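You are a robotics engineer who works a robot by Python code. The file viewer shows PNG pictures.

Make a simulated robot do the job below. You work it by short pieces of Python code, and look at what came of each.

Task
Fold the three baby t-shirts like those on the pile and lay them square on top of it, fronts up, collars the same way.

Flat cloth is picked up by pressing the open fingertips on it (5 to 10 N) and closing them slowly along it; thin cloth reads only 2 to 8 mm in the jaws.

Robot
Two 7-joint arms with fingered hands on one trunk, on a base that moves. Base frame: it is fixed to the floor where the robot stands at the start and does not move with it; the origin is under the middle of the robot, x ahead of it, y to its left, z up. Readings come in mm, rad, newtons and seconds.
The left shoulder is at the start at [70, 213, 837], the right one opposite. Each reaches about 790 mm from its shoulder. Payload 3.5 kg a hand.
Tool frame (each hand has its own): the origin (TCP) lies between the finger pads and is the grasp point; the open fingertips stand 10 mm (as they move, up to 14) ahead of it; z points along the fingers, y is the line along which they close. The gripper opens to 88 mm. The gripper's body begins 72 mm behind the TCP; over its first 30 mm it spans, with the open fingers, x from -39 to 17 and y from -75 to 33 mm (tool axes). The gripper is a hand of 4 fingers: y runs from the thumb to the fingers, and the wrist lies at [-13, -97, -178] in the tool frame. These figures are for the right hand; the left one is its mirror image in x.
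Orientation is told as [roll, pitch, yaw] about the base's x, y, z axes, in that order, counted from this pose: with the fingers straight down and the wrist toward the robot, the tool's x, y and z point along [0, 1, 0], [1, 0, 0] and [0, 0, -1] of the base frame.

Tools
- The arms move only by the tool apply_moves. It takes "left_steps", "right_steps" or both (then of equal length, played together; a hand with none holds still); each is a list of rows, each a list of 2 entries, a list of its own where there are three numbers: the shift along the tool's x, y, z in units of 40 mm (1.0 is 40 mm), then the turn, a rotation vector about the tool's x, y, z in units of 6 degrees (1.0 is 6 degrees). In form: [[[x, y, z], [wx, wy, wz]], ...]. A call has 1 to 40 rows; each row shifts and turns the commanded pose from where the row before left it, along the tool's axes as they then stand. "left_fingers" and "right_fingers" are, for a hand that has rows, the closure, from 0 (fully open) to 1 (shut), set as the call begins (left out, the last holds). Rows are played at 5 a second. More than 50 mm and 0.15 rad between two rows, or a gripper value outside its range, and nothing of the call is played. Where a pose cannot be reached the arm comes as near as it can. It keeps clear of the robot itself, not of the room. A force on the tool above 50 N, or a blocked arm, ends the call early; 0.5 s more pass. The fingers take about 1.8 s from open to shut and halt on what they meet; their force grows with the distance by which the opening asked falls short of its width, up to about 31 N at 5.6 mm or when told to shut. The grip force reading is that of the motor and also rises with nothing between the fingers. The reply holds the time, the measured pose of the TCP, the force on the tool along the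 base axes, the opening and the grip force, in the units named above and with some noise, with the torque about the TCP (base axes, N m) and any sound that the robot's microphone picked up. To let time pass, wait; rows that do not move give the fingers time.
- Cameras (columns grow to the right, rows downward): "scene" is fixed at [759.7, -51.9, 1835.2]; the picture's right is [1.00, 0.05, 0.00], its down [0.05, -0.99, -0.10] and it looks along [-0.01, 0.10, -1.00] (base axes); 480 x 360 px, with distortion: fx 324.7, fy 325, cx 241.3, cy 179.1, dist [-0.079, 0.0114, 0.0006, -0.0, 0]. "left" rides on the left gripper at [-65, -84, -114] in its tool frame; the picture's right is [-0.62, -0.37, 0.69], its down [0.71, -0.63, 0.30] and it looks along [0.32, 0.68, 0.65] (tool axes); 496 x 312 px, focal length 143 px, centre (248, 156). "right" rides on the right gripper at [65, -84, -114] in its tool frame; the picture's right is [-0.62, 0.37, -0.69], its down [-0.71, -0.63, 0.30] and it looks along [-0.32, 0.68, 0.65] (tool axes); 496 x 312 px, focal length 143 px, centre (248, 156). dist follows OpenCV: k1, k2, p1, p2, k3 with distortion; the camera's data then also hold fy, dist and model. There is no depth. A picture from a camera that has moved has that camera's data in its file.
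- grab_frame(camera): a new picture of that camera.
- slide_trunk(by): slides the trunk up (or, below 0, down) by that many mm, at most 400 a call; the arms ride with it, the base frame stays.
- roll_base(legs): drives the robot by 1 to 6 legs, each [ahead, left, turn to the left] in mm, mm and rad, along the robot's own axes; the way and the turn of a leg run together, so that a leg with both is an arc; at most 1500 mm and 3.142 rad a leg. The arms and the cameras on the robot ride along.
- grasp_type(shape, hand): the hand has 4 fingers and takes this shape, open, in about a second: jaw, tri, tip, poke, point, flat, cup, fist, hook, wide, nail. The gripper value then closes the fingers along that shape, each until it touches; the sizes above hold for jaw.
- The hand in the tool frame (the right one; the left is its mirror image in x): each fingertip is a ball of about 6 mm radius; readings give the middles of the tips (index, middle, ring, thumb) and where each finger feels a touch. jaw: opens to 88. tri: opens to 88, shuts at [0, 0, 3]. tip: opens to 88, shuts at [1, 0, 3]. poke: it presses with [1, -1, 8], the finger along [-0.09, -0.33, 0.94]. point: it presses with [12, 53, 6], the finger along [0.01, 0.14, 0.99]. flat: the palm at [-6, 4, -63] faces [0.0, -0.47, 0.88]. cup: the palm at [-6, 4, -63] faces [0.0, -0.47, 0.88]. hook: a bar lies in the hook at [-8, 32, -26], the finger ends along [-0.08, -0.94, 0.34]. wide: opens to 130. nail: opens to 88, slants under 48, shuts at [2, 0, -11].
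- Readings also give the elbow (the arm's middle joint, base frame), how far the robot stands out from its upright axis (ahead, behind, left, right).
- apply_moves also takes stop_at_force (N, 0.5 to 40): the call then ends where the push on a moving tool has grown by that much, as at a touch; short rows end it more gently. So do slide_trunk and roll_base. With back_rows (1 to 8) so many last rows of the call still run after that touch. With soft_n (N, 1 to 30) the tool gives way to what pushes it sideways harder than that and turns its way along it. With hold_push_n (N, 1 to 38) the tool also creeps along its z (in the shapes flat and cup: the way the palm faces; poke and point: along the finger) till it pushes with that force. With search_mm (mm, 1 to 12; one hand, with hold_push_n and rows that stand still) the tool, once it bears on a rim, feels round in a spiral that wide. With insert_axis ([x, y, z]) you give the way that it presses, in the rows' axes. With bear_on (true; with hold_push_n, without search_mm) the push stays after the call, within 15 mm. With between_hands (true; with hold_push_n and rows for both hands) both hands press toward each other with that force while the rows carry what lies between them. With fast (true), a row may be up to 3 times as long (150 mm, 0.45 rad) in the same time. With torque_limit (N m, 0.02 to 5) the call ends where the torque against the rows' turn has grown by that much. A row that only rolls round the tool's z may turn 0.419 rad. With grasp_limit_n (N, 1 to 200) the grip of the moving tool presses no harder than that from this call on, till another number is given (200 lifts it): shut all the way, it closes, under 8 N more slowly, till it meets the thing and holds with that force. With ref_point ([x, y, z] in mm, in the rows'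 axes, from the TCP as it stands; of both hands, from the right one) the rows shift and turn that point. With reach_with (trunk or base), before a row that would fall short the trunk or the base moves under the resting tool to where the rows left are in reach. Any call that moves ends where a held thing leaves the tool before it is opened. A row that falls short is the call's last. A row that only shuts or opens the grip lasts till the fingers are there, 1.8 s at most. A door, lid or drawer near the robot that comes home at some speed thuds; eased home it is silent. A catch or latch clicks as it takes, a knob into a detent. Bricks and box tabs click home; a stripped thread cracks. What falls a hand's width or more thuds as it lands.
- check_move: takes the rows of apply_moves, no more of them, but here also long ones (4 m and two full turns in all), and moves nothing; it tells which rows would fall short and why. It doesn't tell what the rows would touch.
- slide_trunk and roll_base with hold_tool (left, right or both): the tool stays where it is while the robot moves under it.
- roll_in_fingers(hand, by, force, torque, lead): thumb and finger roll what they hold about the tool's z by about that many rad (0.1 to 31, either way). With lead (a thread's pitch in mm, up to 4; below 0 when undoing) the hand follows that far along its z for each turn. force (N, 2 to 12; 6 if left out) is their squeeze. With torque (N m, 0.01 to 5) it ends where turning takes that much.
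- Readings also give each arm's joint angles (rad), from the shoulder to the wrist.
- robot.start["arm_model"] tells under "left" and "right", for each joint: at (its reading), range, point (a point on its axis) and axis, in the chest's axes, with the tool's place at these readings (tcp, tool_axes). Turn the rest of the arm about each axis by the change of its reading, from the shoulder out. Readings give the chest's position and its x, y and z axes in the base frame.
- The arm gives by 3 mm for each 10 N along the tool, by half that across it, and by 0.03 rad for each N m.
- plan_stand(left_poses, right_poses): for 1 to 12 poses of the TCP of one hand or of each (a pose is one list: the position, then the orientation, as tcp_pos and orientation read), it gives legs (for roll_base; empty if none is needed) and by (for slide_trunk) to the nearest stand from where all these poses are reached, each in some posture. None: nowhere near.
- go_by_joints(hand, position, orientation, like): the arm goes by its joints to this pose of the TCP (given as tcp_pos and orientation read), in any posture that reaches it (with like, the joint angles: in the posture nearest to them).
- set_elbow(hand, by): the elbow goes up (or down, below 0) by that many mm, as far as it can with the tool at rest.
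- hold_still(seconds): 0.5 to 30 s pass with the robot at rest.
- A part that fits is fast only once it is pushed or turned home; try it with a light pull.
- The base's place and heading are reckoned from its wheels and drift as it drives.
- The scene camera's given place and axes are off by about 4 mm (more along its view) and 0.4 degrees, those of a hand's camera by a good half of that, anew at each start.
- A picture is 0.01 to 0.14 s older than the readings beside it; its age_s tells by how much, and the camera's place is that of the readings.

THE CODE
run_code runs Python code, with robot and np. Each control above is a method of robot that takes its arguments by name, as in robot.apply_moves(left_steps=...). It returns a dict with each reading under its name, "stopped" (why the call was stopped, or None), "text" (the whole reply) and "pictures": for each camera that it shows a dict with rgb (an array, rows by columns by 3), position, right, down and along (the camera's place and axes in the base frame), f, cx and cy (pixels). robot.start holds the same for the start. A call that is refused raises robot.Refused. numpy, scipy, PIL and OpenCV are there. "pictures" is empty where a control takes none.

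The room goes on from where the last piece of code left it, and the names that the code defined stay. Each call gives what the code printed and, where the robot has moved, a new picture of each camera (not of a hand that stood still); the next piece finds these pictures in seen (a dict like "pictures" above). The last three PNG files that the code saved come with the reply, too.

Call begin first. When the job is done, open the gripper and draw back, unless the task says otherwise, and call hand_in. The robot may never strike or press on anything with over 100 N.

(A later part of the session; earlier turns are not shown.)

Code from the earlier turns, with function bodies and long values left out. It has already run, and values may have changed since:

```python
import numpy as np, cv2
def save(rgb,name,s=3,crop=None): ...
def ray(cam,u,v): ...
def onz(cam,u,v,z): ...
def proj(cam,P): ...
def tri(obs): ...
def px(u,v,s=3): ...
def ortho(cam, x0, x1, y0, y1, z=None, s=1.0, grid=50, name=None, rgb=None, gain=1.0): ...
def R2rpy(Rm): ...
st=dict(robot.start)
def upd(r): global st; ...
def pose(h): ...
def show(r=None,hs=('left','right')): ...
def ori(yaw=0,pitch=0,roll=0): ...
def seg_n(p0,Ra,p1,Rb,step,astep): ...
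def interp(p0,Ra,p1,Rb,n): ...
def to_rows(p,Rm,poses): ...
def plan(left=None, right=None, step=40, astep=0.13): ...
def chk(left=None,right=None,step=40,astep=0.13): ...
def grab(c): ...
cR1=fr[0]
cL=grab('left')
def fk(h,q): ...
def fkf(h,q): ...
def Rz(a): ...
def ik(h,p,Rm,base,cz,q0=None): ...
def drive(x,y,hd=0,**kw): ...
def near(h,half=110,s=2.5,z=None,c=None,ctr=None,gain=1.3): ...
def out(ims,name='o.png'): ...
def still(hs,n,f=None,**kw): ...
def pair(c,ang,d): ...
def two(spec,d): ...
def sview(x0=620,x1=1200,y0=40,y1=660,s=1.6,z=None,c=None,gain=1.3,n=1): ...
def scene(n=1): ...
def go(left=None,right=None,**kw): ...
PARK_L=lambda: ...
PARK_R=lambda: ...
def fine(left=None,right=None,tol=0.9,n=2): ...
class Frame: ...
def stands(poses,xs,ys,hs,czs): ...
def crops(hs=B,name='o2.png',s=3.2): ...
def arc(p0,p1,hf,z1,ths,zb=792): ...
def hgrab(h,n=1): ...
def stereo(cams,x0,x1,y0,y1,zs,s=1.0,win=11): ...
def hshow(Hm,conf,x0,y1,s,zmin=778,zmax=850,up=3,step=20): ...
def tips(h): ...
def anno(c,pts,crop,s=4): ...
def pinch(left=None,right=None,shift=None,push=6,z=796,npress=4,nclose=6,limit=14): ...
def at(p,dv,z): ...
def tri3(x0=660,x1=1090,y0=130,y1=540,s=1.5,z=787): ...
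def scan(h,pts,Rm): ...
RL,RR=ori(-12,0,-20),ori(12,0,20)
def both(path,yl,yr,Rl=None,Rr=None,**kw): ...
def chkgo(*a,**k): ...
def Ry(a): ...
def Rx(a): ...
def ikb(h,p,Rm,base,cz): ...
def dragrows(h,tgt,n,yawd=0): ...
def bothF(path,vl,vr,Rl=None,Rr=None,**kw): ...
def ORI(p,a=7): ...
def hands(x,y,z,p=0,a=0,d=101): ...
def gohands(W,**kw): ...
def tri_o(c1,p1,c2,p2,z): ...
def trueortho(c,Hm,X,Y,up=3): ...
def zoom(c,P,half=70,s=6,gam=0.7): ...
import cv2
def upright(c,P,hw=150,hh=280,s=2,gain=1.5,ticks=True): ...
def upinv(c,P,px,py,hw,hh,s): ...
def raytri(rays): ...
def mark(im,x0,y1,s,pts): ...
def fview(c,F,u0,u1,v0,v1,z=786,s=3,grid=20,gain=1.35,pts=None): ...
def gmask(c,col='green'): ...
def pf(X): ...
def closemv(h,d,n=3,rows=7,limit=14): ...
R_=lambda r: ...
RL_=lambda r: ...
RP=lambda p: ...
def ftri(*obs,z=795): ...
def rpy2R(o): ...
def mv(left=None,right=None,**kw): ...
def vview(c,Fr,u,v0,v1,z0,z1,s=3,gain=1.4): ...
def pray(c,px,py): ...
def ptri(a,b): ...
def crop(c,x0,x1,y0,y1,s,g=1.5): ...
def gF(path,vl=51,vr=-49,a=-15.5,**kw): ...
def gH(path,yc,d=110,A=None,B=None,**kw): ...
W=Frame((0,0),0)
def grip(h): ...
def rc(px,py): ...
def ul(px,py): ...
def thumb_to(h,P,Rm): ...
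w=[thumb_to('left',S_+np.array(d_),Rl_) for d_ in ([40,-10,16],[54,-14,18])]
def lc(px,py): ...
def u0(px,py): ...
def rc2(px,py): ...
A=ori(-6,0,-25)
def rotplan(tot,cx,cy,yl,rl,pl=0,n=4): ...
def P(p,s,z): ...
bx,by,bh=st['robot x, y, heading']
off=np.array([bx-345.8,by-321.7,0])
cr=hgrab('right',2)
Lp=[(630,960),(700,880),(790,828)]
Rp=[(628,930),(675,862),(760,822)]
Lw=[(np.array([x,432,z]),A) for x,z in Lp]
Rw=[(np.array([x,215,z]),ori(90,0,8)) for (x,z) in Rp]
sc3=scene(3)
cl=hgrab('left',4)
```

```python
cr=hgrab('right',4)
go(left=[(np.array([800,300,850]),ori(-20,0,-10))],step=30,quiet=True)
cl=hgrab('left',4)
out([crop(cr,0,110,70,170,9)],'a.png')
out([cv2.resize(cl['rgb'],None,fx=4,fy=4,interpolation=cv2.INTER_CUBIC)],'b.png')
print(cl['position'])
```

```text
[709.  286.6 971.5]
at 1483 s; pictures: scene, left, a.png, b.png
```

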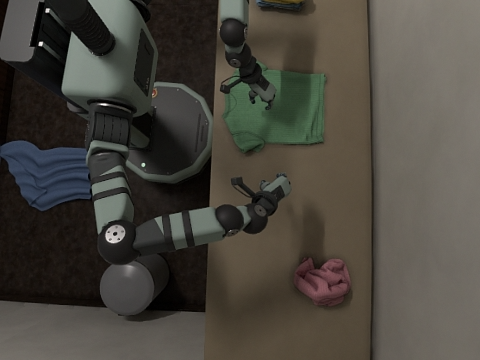

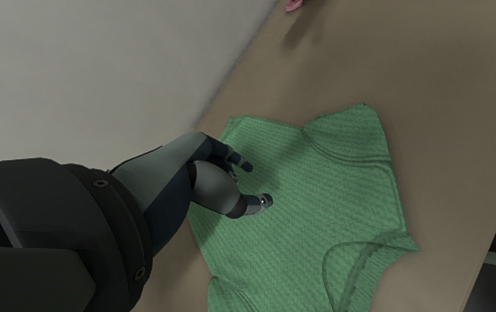

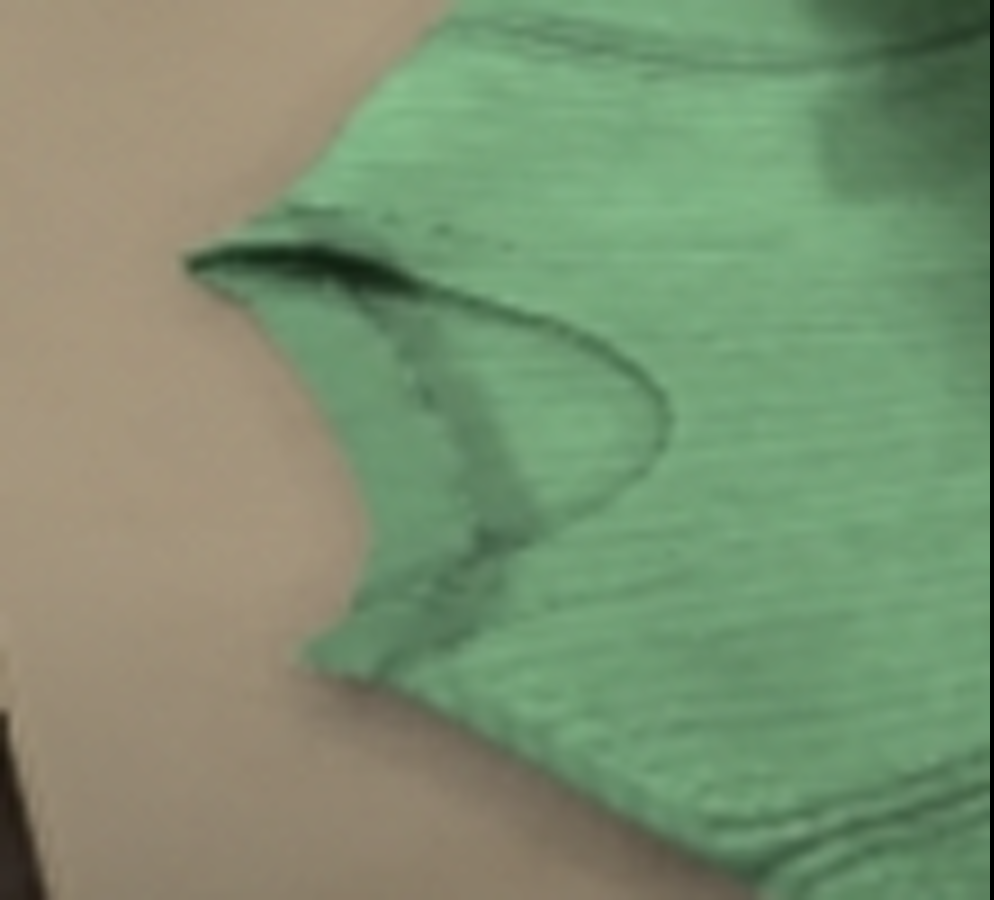

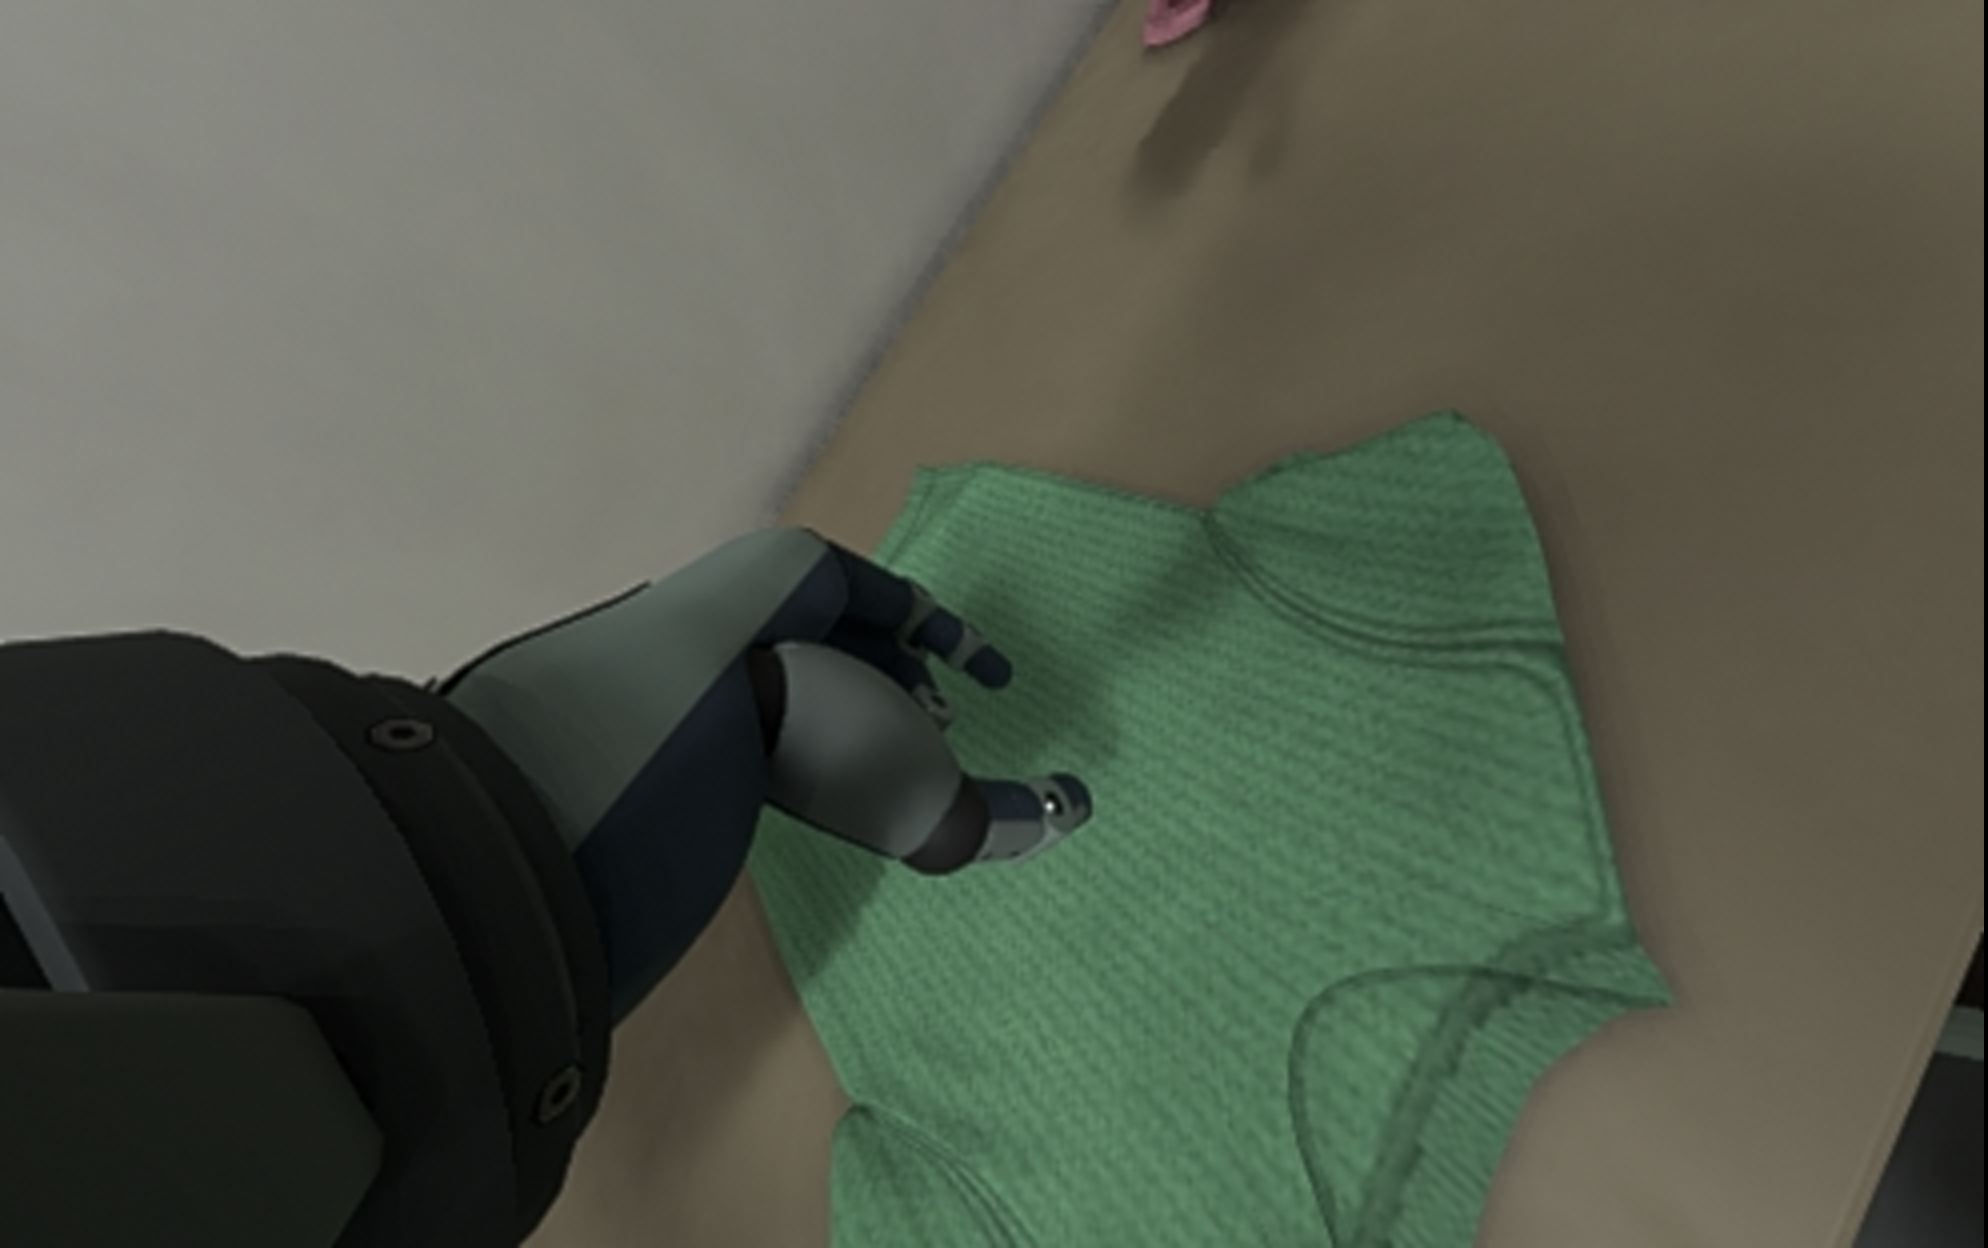

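```python
cB_l=cl; cB_r=cr
go(left=[(np.array([820,500,960]),ori(-20,0,-10)),(np.array([930,800,930]),ori(-30,0,-25))],step=40,quiet=True)
y1=hgrab('left',4); print(y1['position'])
w=[(np.array([1000,740,925]),ori(-95,0,-30))]
print(chk(left=w)['text'][:200])
go(left=w,step=30,quiet=True)
y2=hgrab('left',4); print(y2['position'])
out([cv2.resize(y1['rgb'],None,fx=4,fy=4,interpolation=cv2.INTER_CUBIC)],'a.png')
out([cv2.resize(y2['rgb'],None,fx=4,fy=4,interpolation=cv2.INTER_CUBIC)],'b.png')
```

```text
NOT MOVED: left hand would fall short: row 15 (row 15: the arm is stretched; short by 24.0 mm and 0.017 rad; no clear posture reaches the last pose from here; it does with the base 100.0 mm ahead and 0.0 to the left; it does with the tool turned by [0.454, -0.262, 0.0] rad about the base axes; with reach_with the robot looks for a place from which the rows are in reach)
left fingertips at the last pose, as now bent (base frame): [[951.0, 788.0, 927.0], [941.0, 822.0, 963.0], [947.0, 837.0, 964.0], [911.0, 812.0, 928.0]]
Traceback (most recent call last):
  File "code298", line 2, in <module>
    go(left=[(np.array([820,500,960]),ori(-20,0,-10)),(np.array([930,800,930]),ori(-30,0,-25))],step=40,quiet=True)
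    ~~^^^^^^^^^^^^^^^^^^^^^^^^^^^^^^^^^^^^^^^^^^^^^^^^^^^^^^^^^^^^^^^^^^^^^^^^^^^^^^^^^^^^^^^^^^^^^^^^^^^^^^^^^^^^^
  File "code23", line 3, in go
    def go(left=None,right=None,**kw): return _go(left,right,**kw)
                                              ~~~^^^^^^^^^^^^^^^^^
  File "code18", line 12, in go
    if not c.startswith('every'): print('NOT MOVED:',c); raise RuntimeError('unreachable')
                                                         ^^^^^^^^^^^^^^^^^^^^^^^^^^^^^^^^^
RuntimeError: unreachable
at 1483 s; pictures: scene
```

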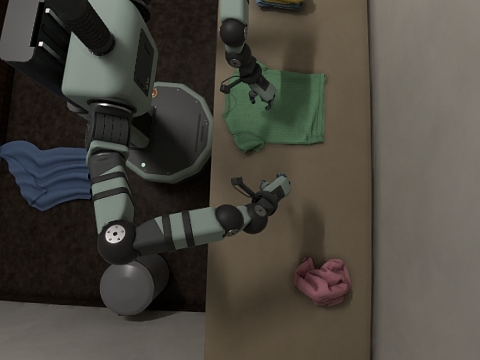

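```python
go(left=[(np.array([840,450,960]),ori(-20,0,-10))],step=40,quiet=True)
drive(390,560,0)
w=[(np.array([965,790,925]),ori(-40,0,-25))]
print(chk(left=w)['text'][:100])
go(left=w,step=40,quiet=True)
y1=hgrab('left',4); print(y1['position'])
out([cv2.resize(y1['rgb'],None,fx=4,fy=4,interpolation=cv2.INTER_CUBIC)],'a.png')
w=[(np.array([985,690,920]),ori(-100,0,-20))]
print(chk(left=w)['text'][:200])
go(left=w,step=30,quiet=True)
y2=hgrab('left',4); print(y2['position'])
out([cv2.resize(y2['rgb'],None,fx=4,fy=4,interpolation=cv2.INTER_CUBIC)],'b.png')
```

```text
base [389.3, 561.5, 0.009] None
every row is in reach
left fingertips at the last pose, as now bent (base frame): [[982.0, 775.0, 92
[ 895.4  836.7 1055. ]
left hand would fall short: row 6, 7, 8, 9 (row 6: the arm would meet the robot's body; short by 8.0 mm and 0.087 rad; no clear posture reaches the last pose from here; it does with the base 100.0 mm 
NOT MOVED: left hand would fall short: row 6, 7, 8, 9 (row 6: the arm would meet the robot's body; short by 8.0 mm and 0.087 rad; no clear posture reaches the last pose from here; it does with the base 100.0 mm ahead and 0.0 to the left; it does with the tool turned by [0.279, -0.419, -0.122] rad about the base axes; with reach_with the robot looks for a place from which the rows are in reach)
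left fingertips at the last pose, as now bent (base frame): [[980.0, 668.0, 916.0], [1005.0, 690.0, 954.0], [1021.0, 690.0, 956.0], [988.0, 714.0, 917.0]]
Traceback (most recent call last):
  File "code299", line 10, in <module>
    go(left=w,step=30,quiet=True)
    ~~^^^^^^^^^^^^^^^^^^^^^^^^^^^
  File "code23", line 3, in go
    def go(left=None,right=None,**kw): return _go(left,right,**kw)
                                              ~~~^^^^^^^^^^^^^^^^^
  File "code18", line 12, in go
    if not c.startswith('every'): print('NOT MOVED:',c); raise RuntimeError('unreachable')
                                                         ^^^^^^^^^^^^^^^^^^^^^^^^^^^^^^^^^
RuntimeError: unreachable
at 1488 s; pictures: scene, right, left, a.png
```

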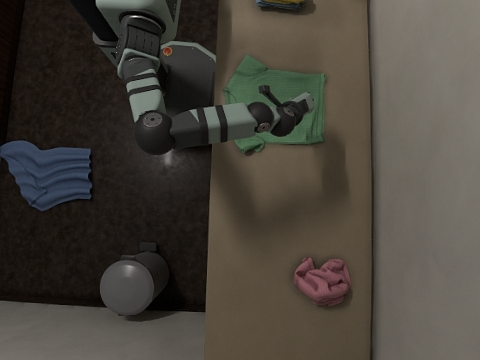

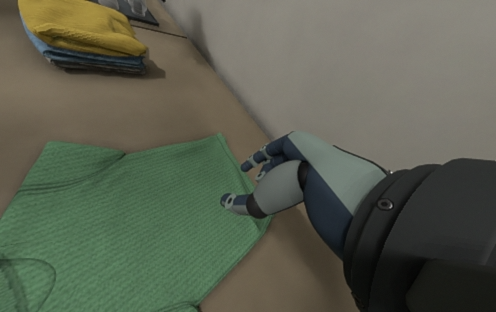

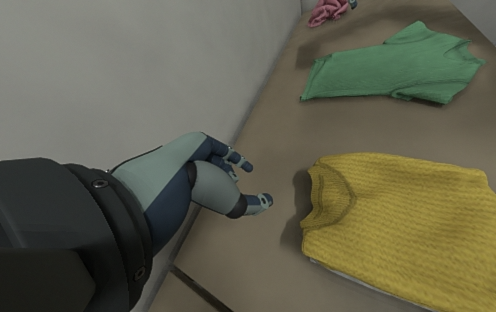

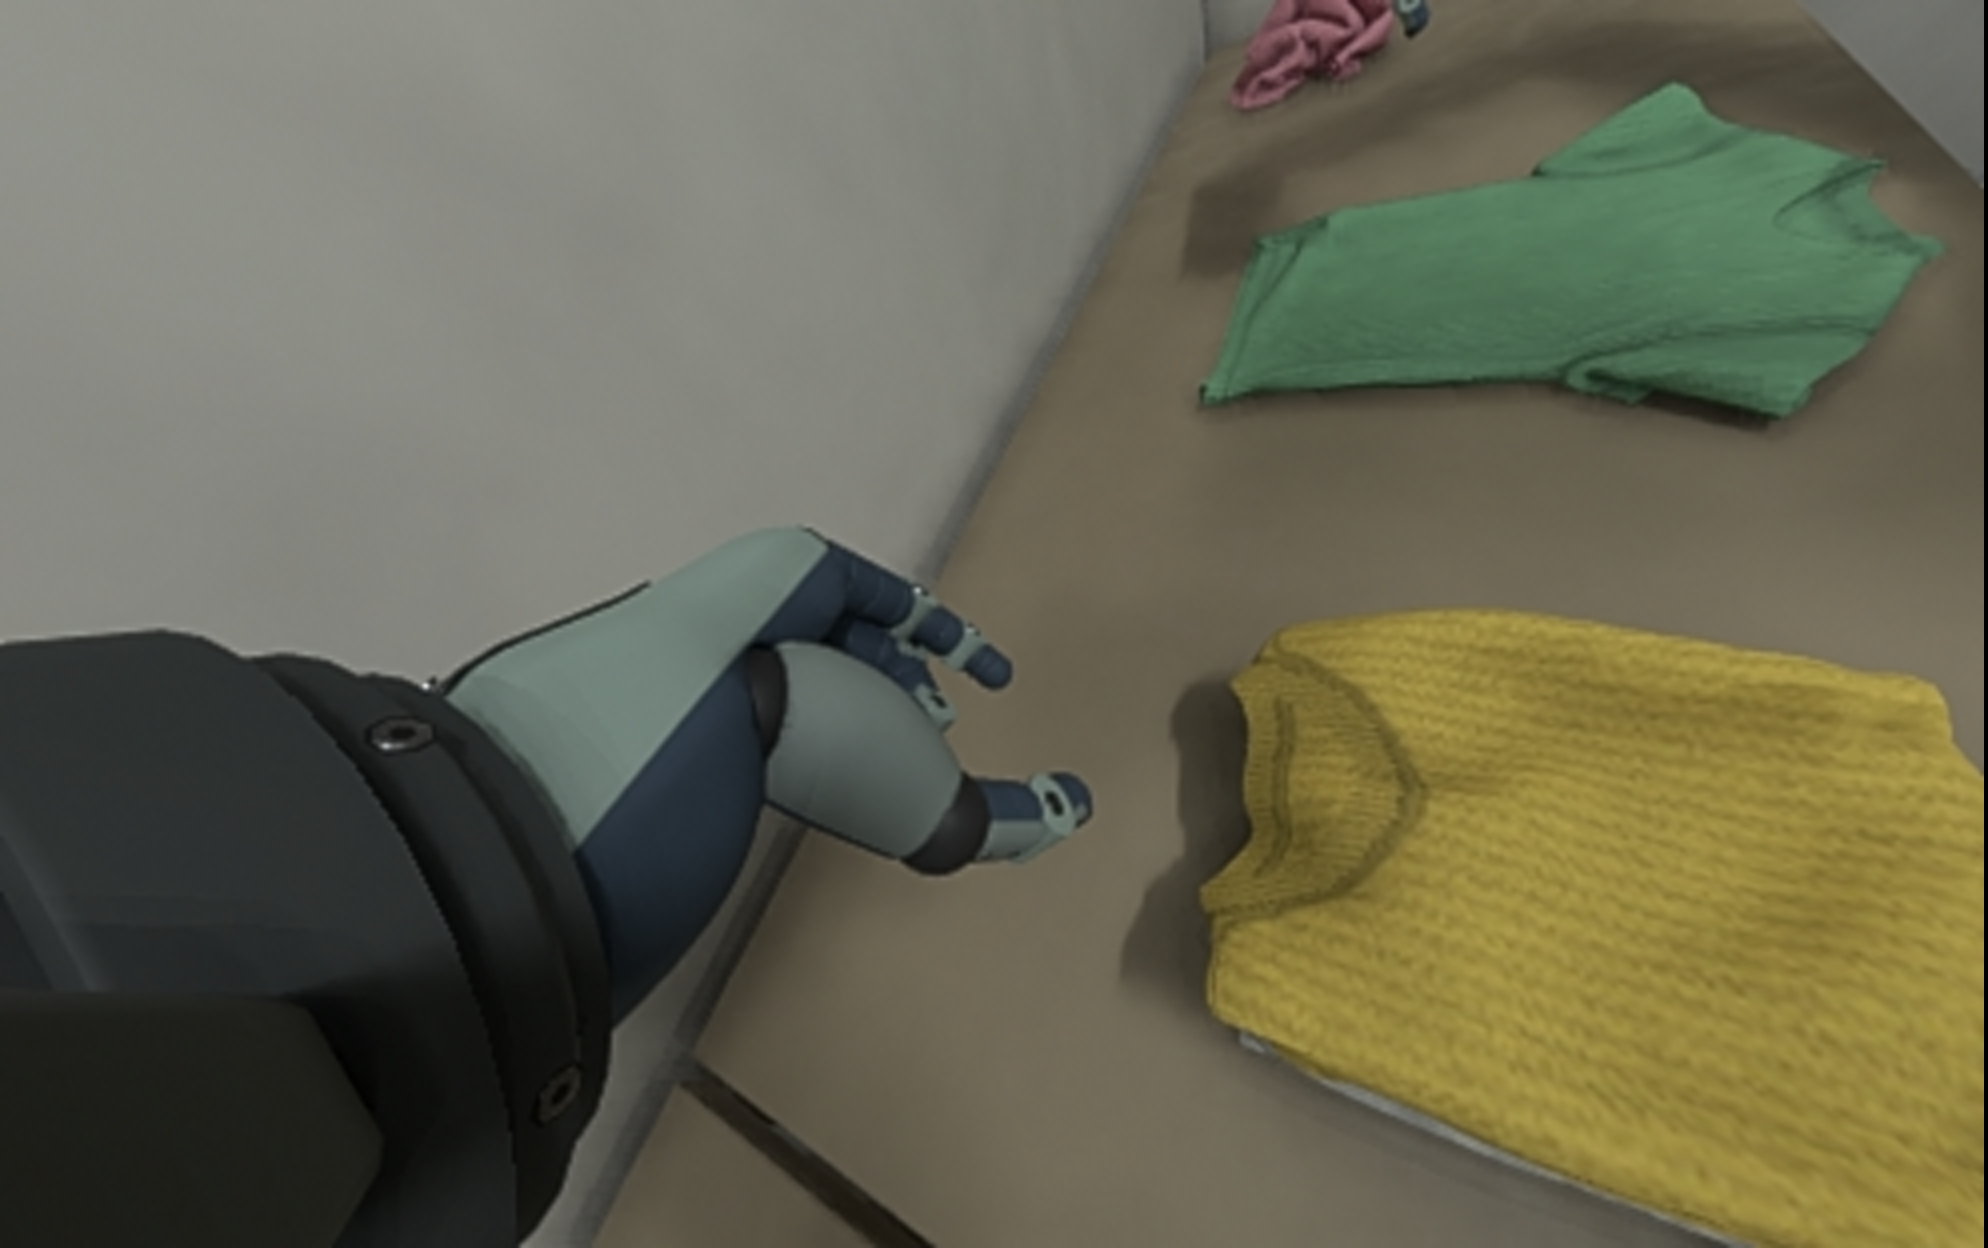

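```python
go(left=[(np.array([880,700,960]),ori(-15,0,-20))],step=40,quiet=True)
drive(300,330,0)
Rq=ori(12,0,10)
go(left=[(np.array([730,440,850]),ori(-35,0,-35))],right=[(np.array([756,312,830]),Rq)],step=35,quiet=True,rf=0.72)
cl=hgrab('left',2); cr=hgrab('right',2)
out([fview(cl,W,640,840,230,400,z=786,s=4,pts=tips('right')),fview(cr,W,640,840,230,400,z=786,s=4,pts=tips('right'))],'a.png')
```

```text
base [303.1, 330.6, 0.012] None
at 1495 s; pictures: scene, right, left, a.png
```

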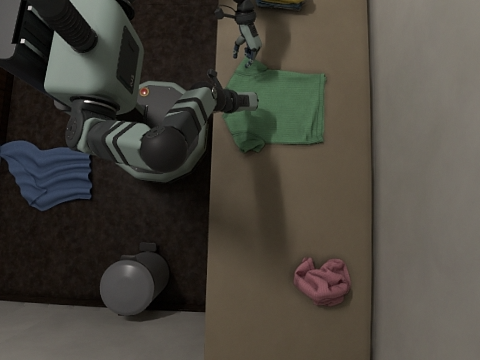

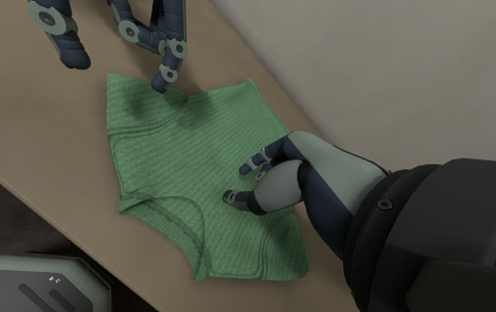

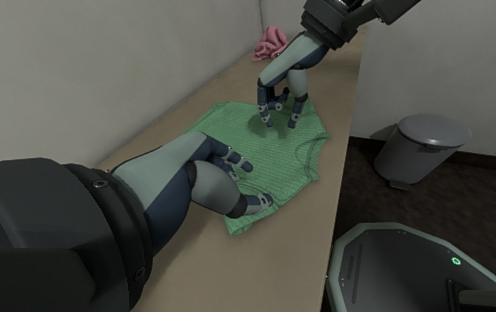

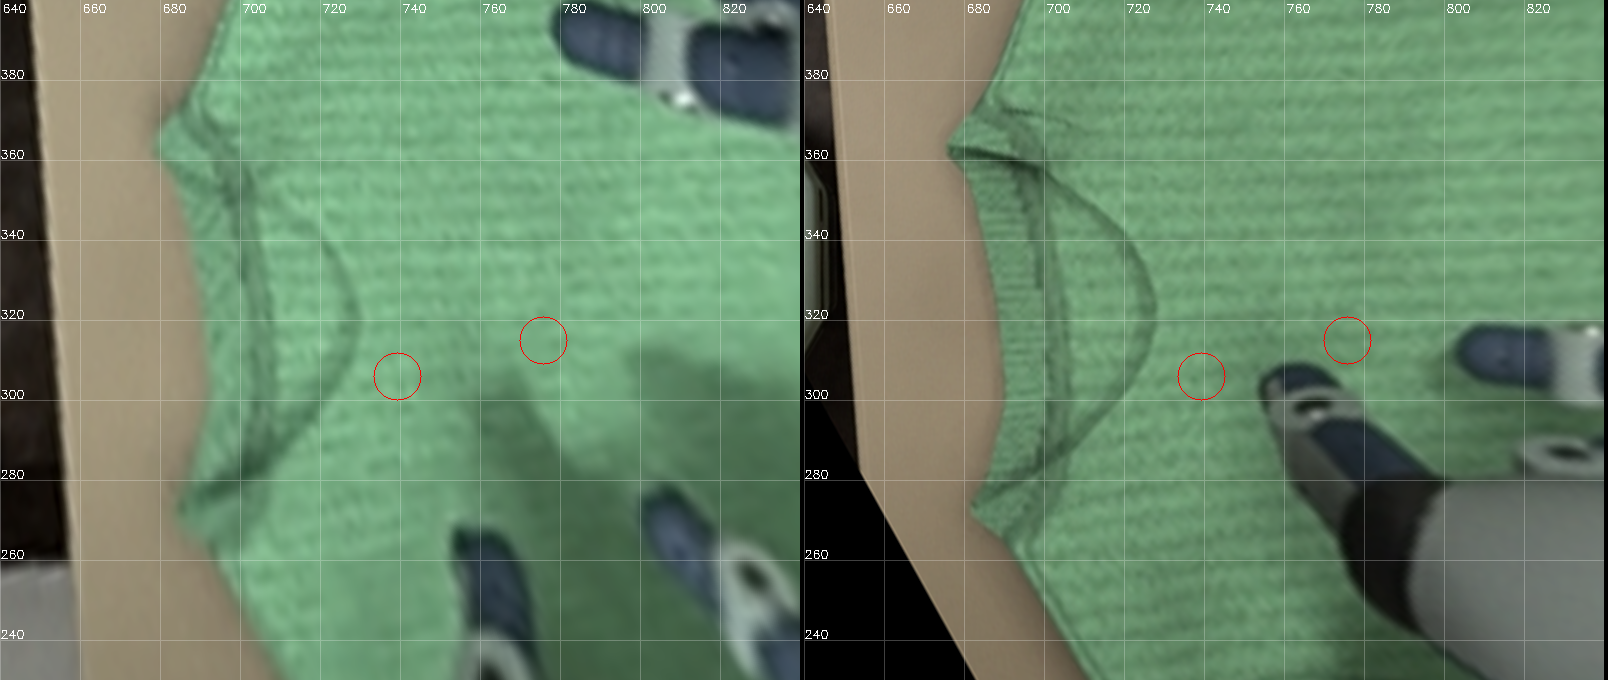

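```python
pinch(right=((755,319),Rq),push=2.5,z=795,limit=8)
p=pose('right')[0]
go(right=[(np.array([p[0]+6,p[1],822]),Rq)],step=10,quiet=True)
print(grip('right'))
cl=hgrab('left',3); cr=hgrab('right',3)
out([crop(cr,100,280,140,300,6)],'a.png')
out([crop(cl,240,360,90,210,8)],'b.png')
```

```text
t 1497.3 stopped None base [303.1, 330.6, 0.012] chestz 1045.4
  right [755.7, 319.8, 792.1] [ 9.9 -0.3 11.7] F [-0.7, -1.7, 2.2] w 26.1 g 0.1
t 1499.0 stopped None base [303.1, 330.6, 0.012] chestz 1043.7
  right [755.2, 319.9, 791.9] [ 9.9 -0.4 11.9] F [0.8, 0.0, 7.0] w 0.3 g 5.2
[[[1.2, 5.0, 4.1], [-0.5, -9.2, 4.5]]]
('right', [0.7, 3.1, 3.8], [0.2, -7.7, 4.2], 'gap', 10.8, 'dx', 0.5, 'g', 8.0)
at 1500 s; pictures: scene, right, a.png, b.png
```

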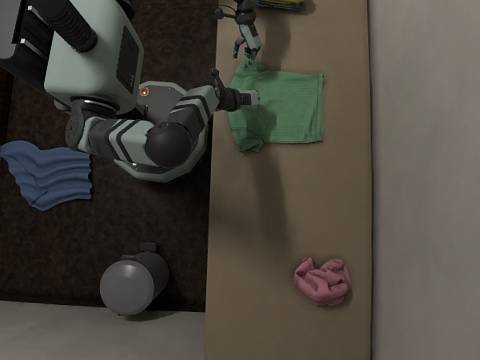

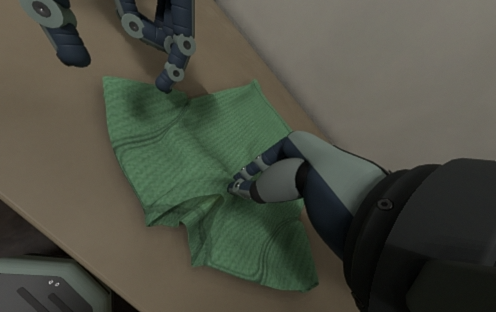

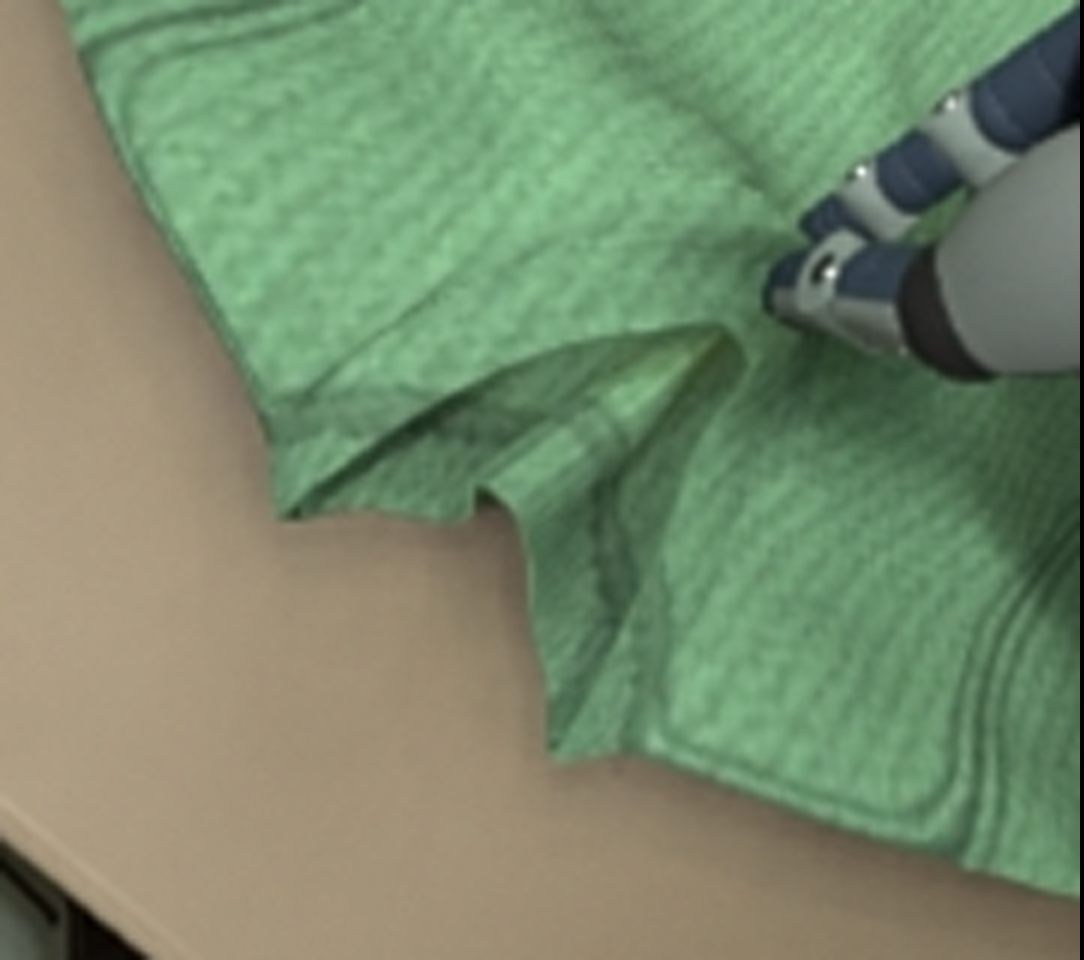

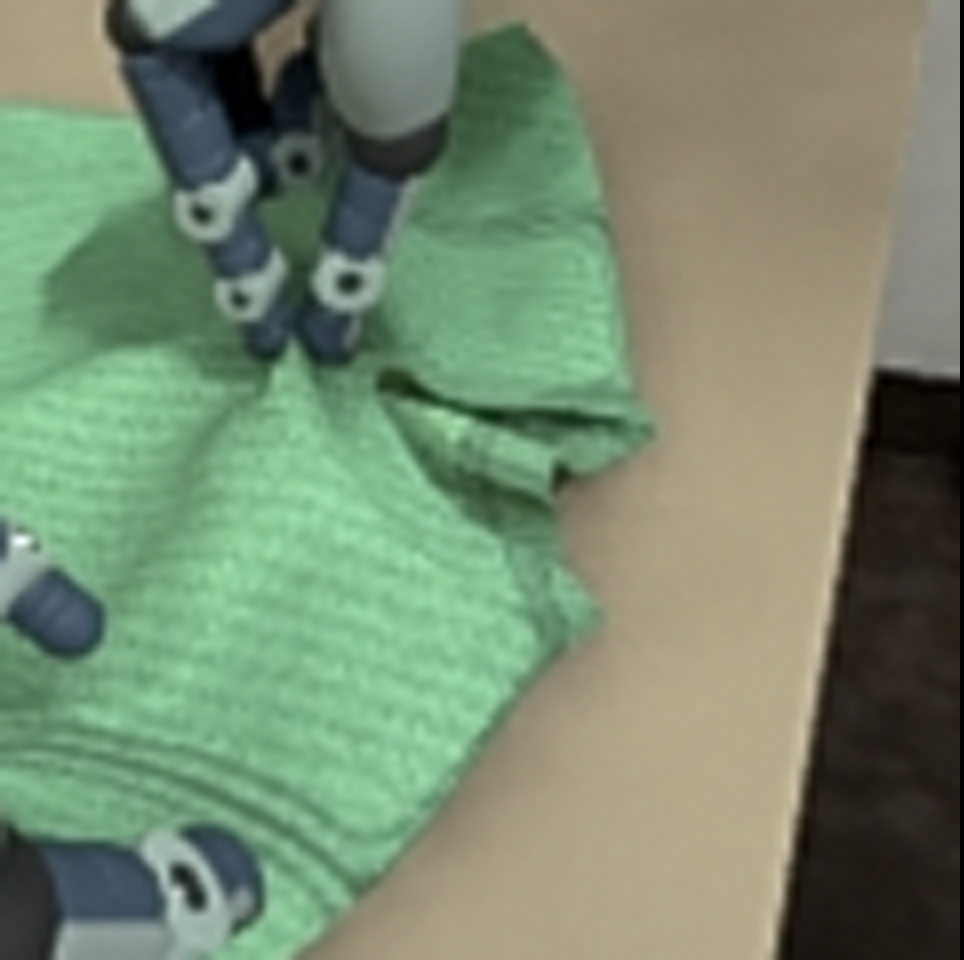

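```python
p=pose('right')[0]
go(right=[(np.array([p[0]-5,p[1],797]),Rq)],step=10,quiet=True)
still(('right',),5,f=0.66)
go(right=[(np.array([p[0]-5,p[1],850]),Rq)],step=20,quiet=True)
print(cR1['position'],cL['position'])
ims=[]
for c_0 in (cR1,cL):
    im=fview(c_0,W,850,950,680,815,z=822,s=8,grid=500,gain=1.0).astype(float)
    g=im.mean(2); m=(im[...,2]>im[...,0]+8)
    lo,hi=np.percentile(g[m],[0.5,99.5])
    ims.append(np.repeat(np.clip((g-lo)/(hi-lo)*255,0,255)[...,None],3,2).astype(np.uint8))
out(ims,'a.png')
```

```text
[768.3 555.2 985.6] [ 603.3  763.3 1204.3]
at 1504 s; pictures: scene, right, a.png
```

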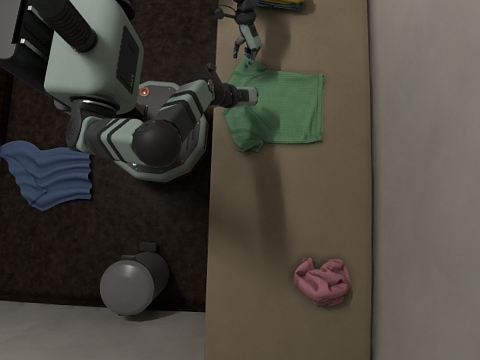

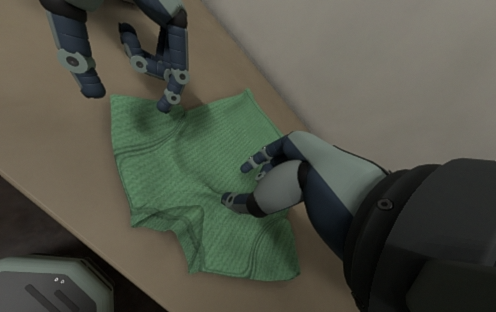

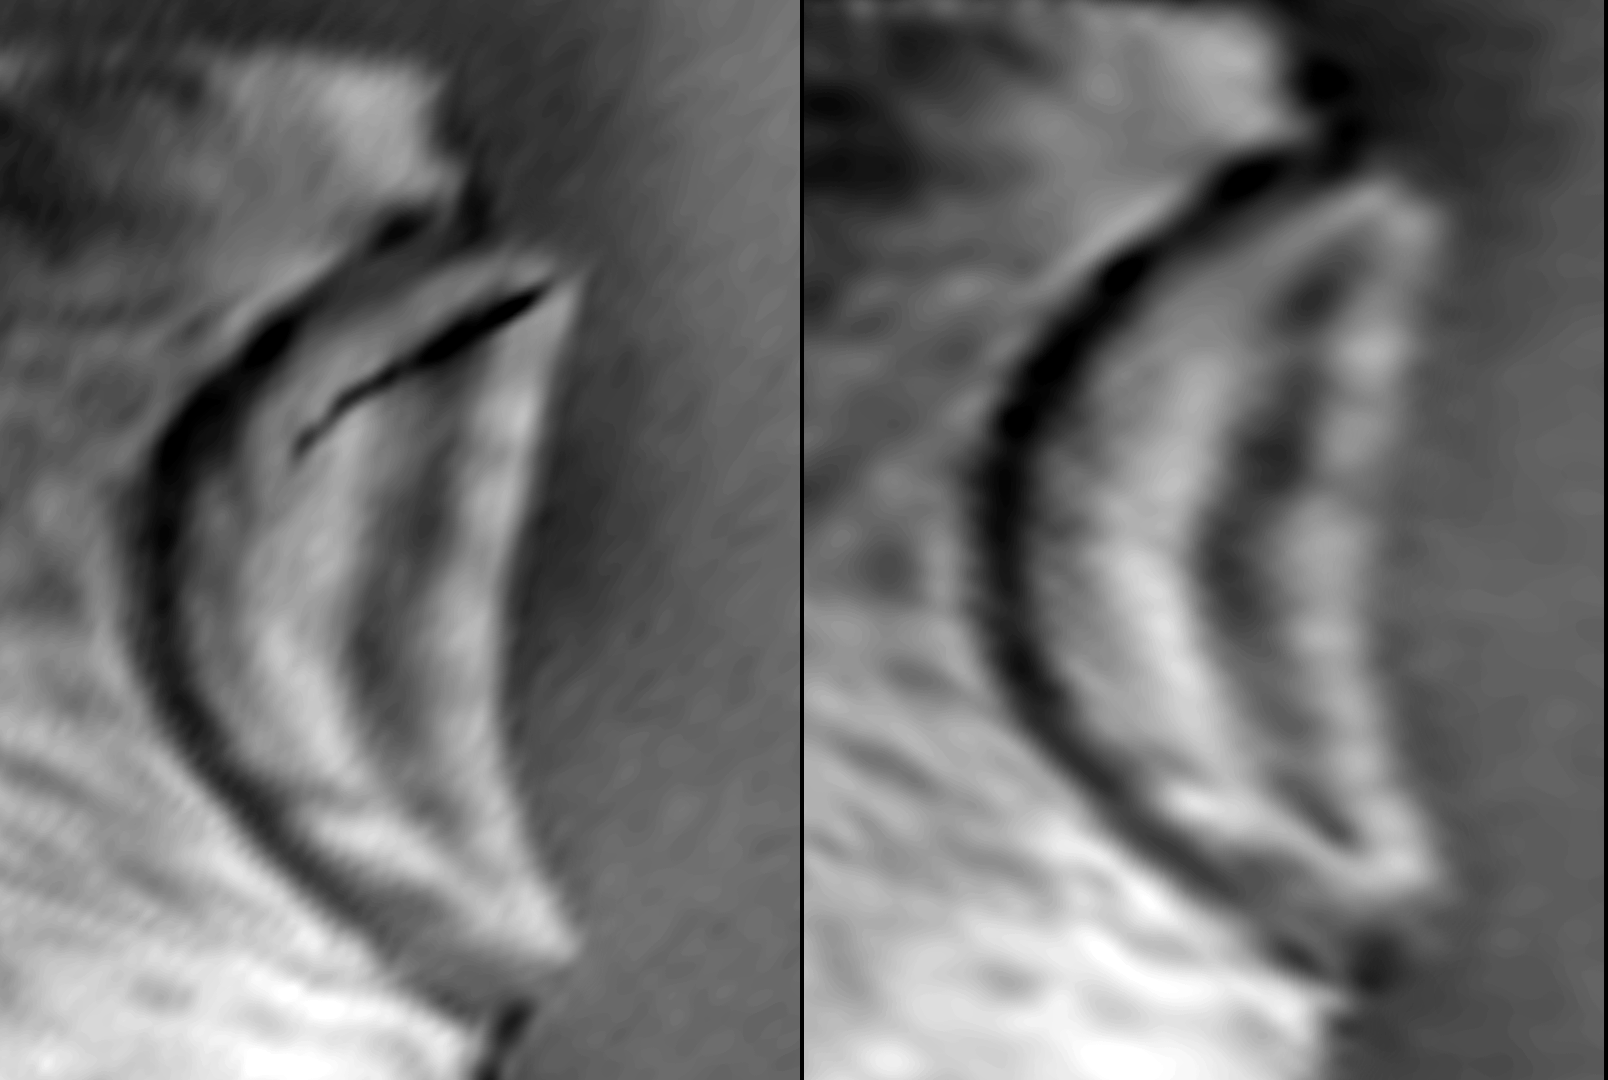

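```python
go(left=[(np.array([760,470,950]),RL)],right=[(np.array([780,170,950]),RR)],step=40,quiet=True)
drive(400,70,-15)
Rv=ori(-10,0,10)
w=[(np.array([930,-300,900]),Rv)]
print(chk(right=w)['text'][:200])
go(right=w,step=40,quiet=True)
p1=hgrab('right',3)
out([cv2.resize(p1['rgb'],None,fx=4,fy=4,interpolation=cv2.INTER_CUBIC)],'a.png')
w=[(np.array([990,-140,900]),ori(-45,0,-15))]
print(chk(left=w)['text'][:200])
```

```text
base [399.9, 65.1, -0.264] None
every row is in reach
right fingertips at the last pose, as now bent (base frame): [[951.0, -302.0, 895.0], [925.0, -312.0, 936.0], [919.0, -326.0, 940.0], [908.0, -294.0, 895.0]]
every row is in reach
left fingertips at the last pose, as now bent (base frame): [[1008.0, -156.0, 897.0], [1002.0, -125.0, 937.0], [1011.0, -112.0, 940.0], [974.0, -122.0, 898.0]]
at 1511 s; pictures: scene, right, left, a.png
```

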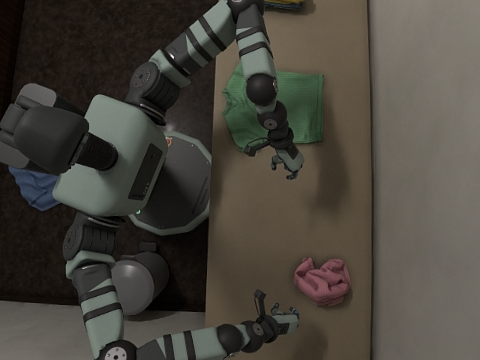

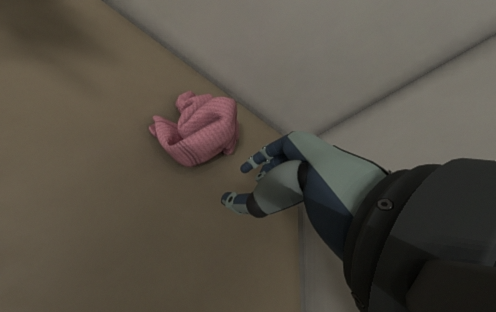

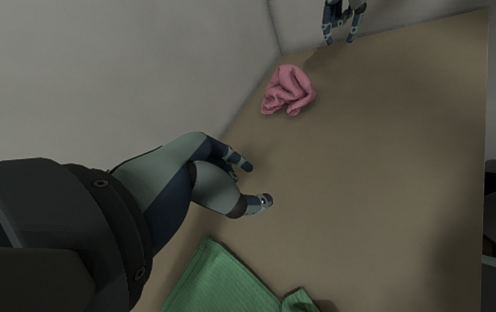

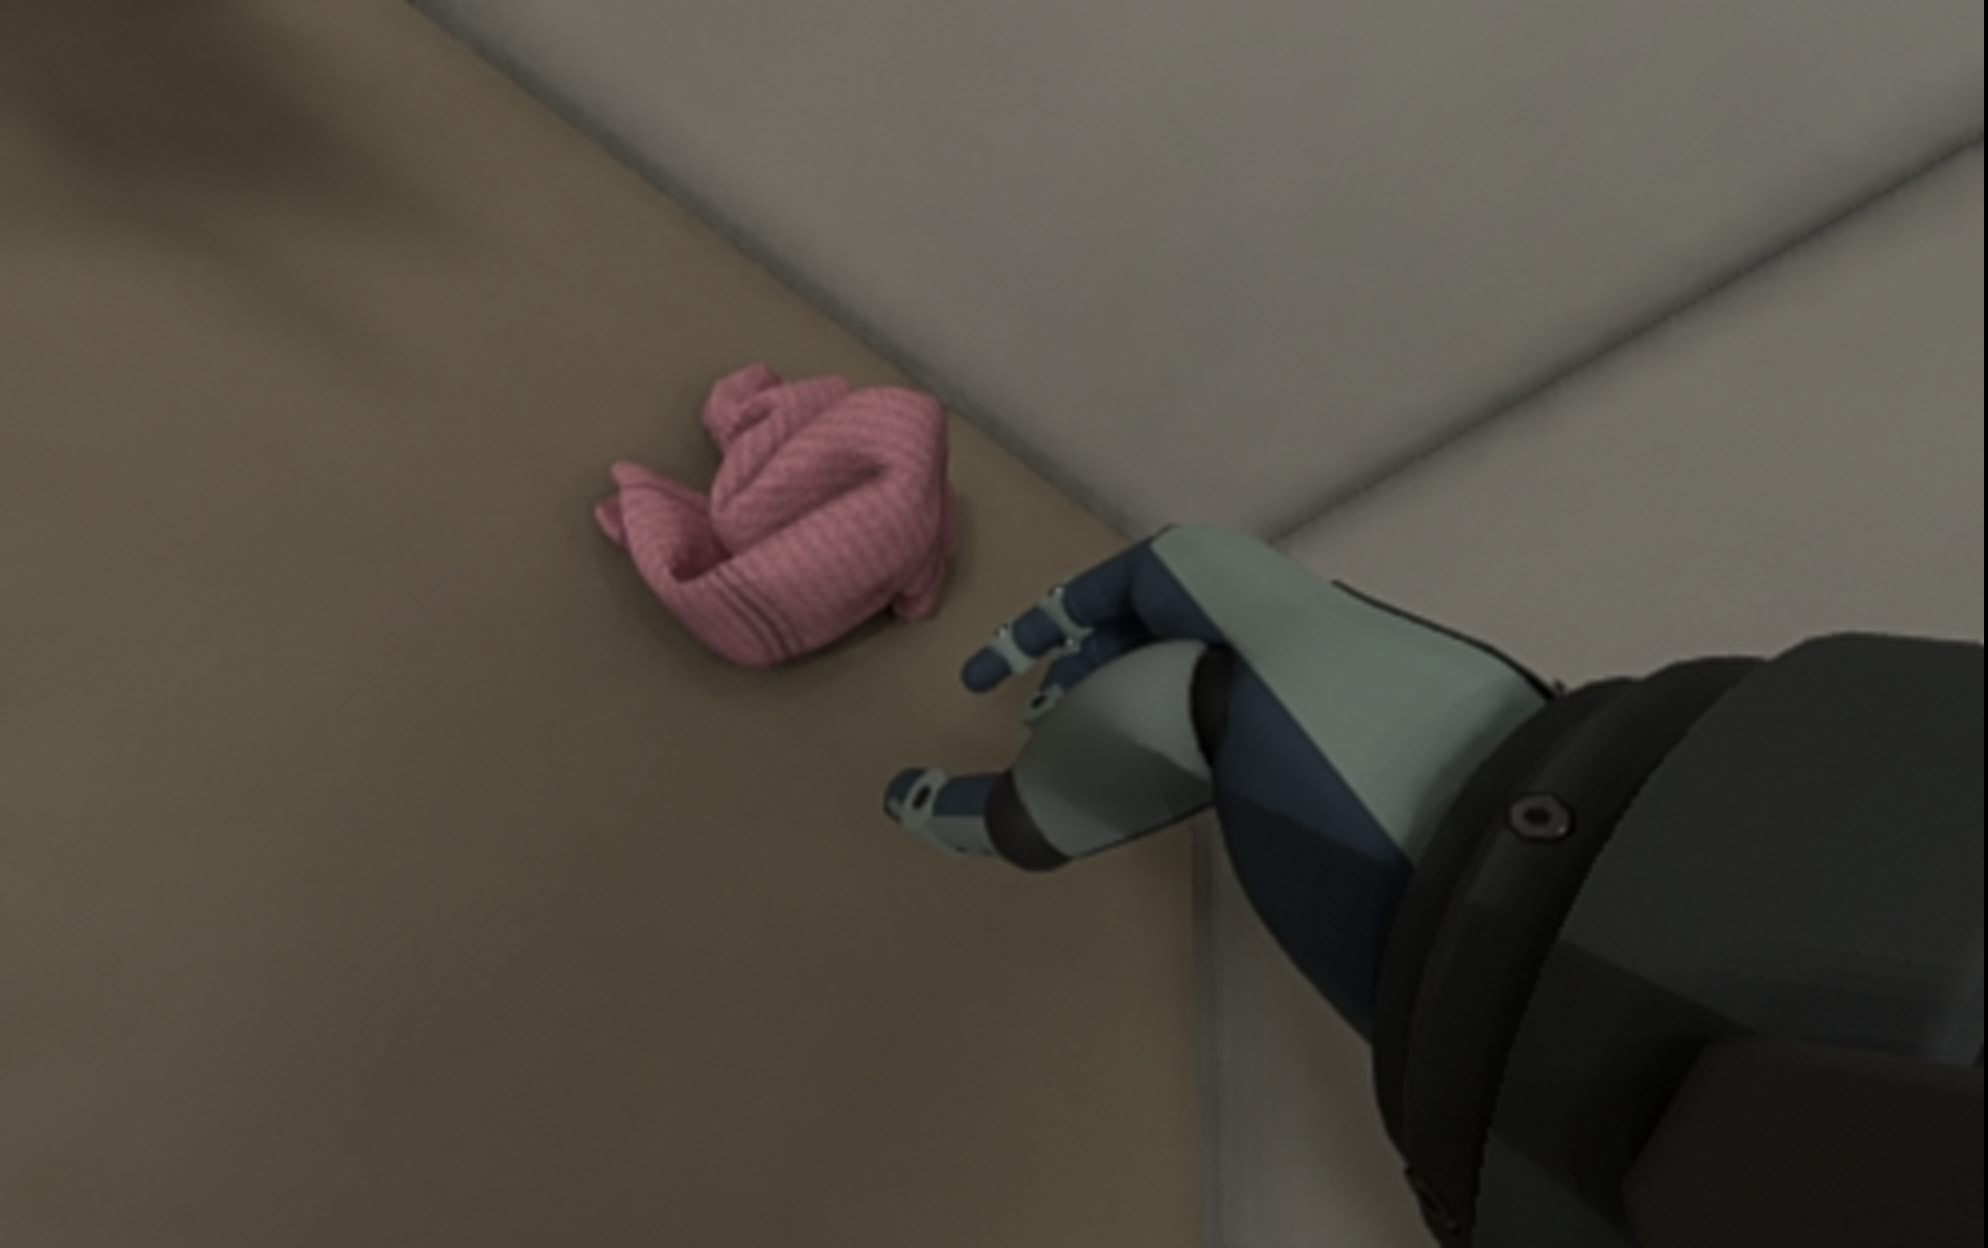

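```python
go(right=[(np.array([850,-280,950]),Rv)],step=40,quiet=True)
w=[(np.array([1040,-130,880]),ori(-45,0,-15))]
print(chk(left=w)['text'][:200])
go(left=w,step=40,quiet=True)
p2=hgrab('left',3)
out([crop(p2,230,400,70,220,7)],'a.png')
out([fview(p2,W,900,1160,-360,-140,z=795,s=3.5),fview(p1,W,900,1160,-360,-140,z=795,s=3.5)],'b.png')
out([sview(900,1160,-360,-140,4,795,n=4)],'c.png')
```

```text
every row is in reach
left fingertips at the last pose, as now bent (base frame): [[1057.0, -145.0, 878.0], [1051.0, -114.0, 918.0], [1059.0, -101.0, 921.0], [1023.0, -111.0, 879.0]]
at 1514 s; pictures: scene, right, left, a.png, b.png, c.png
```

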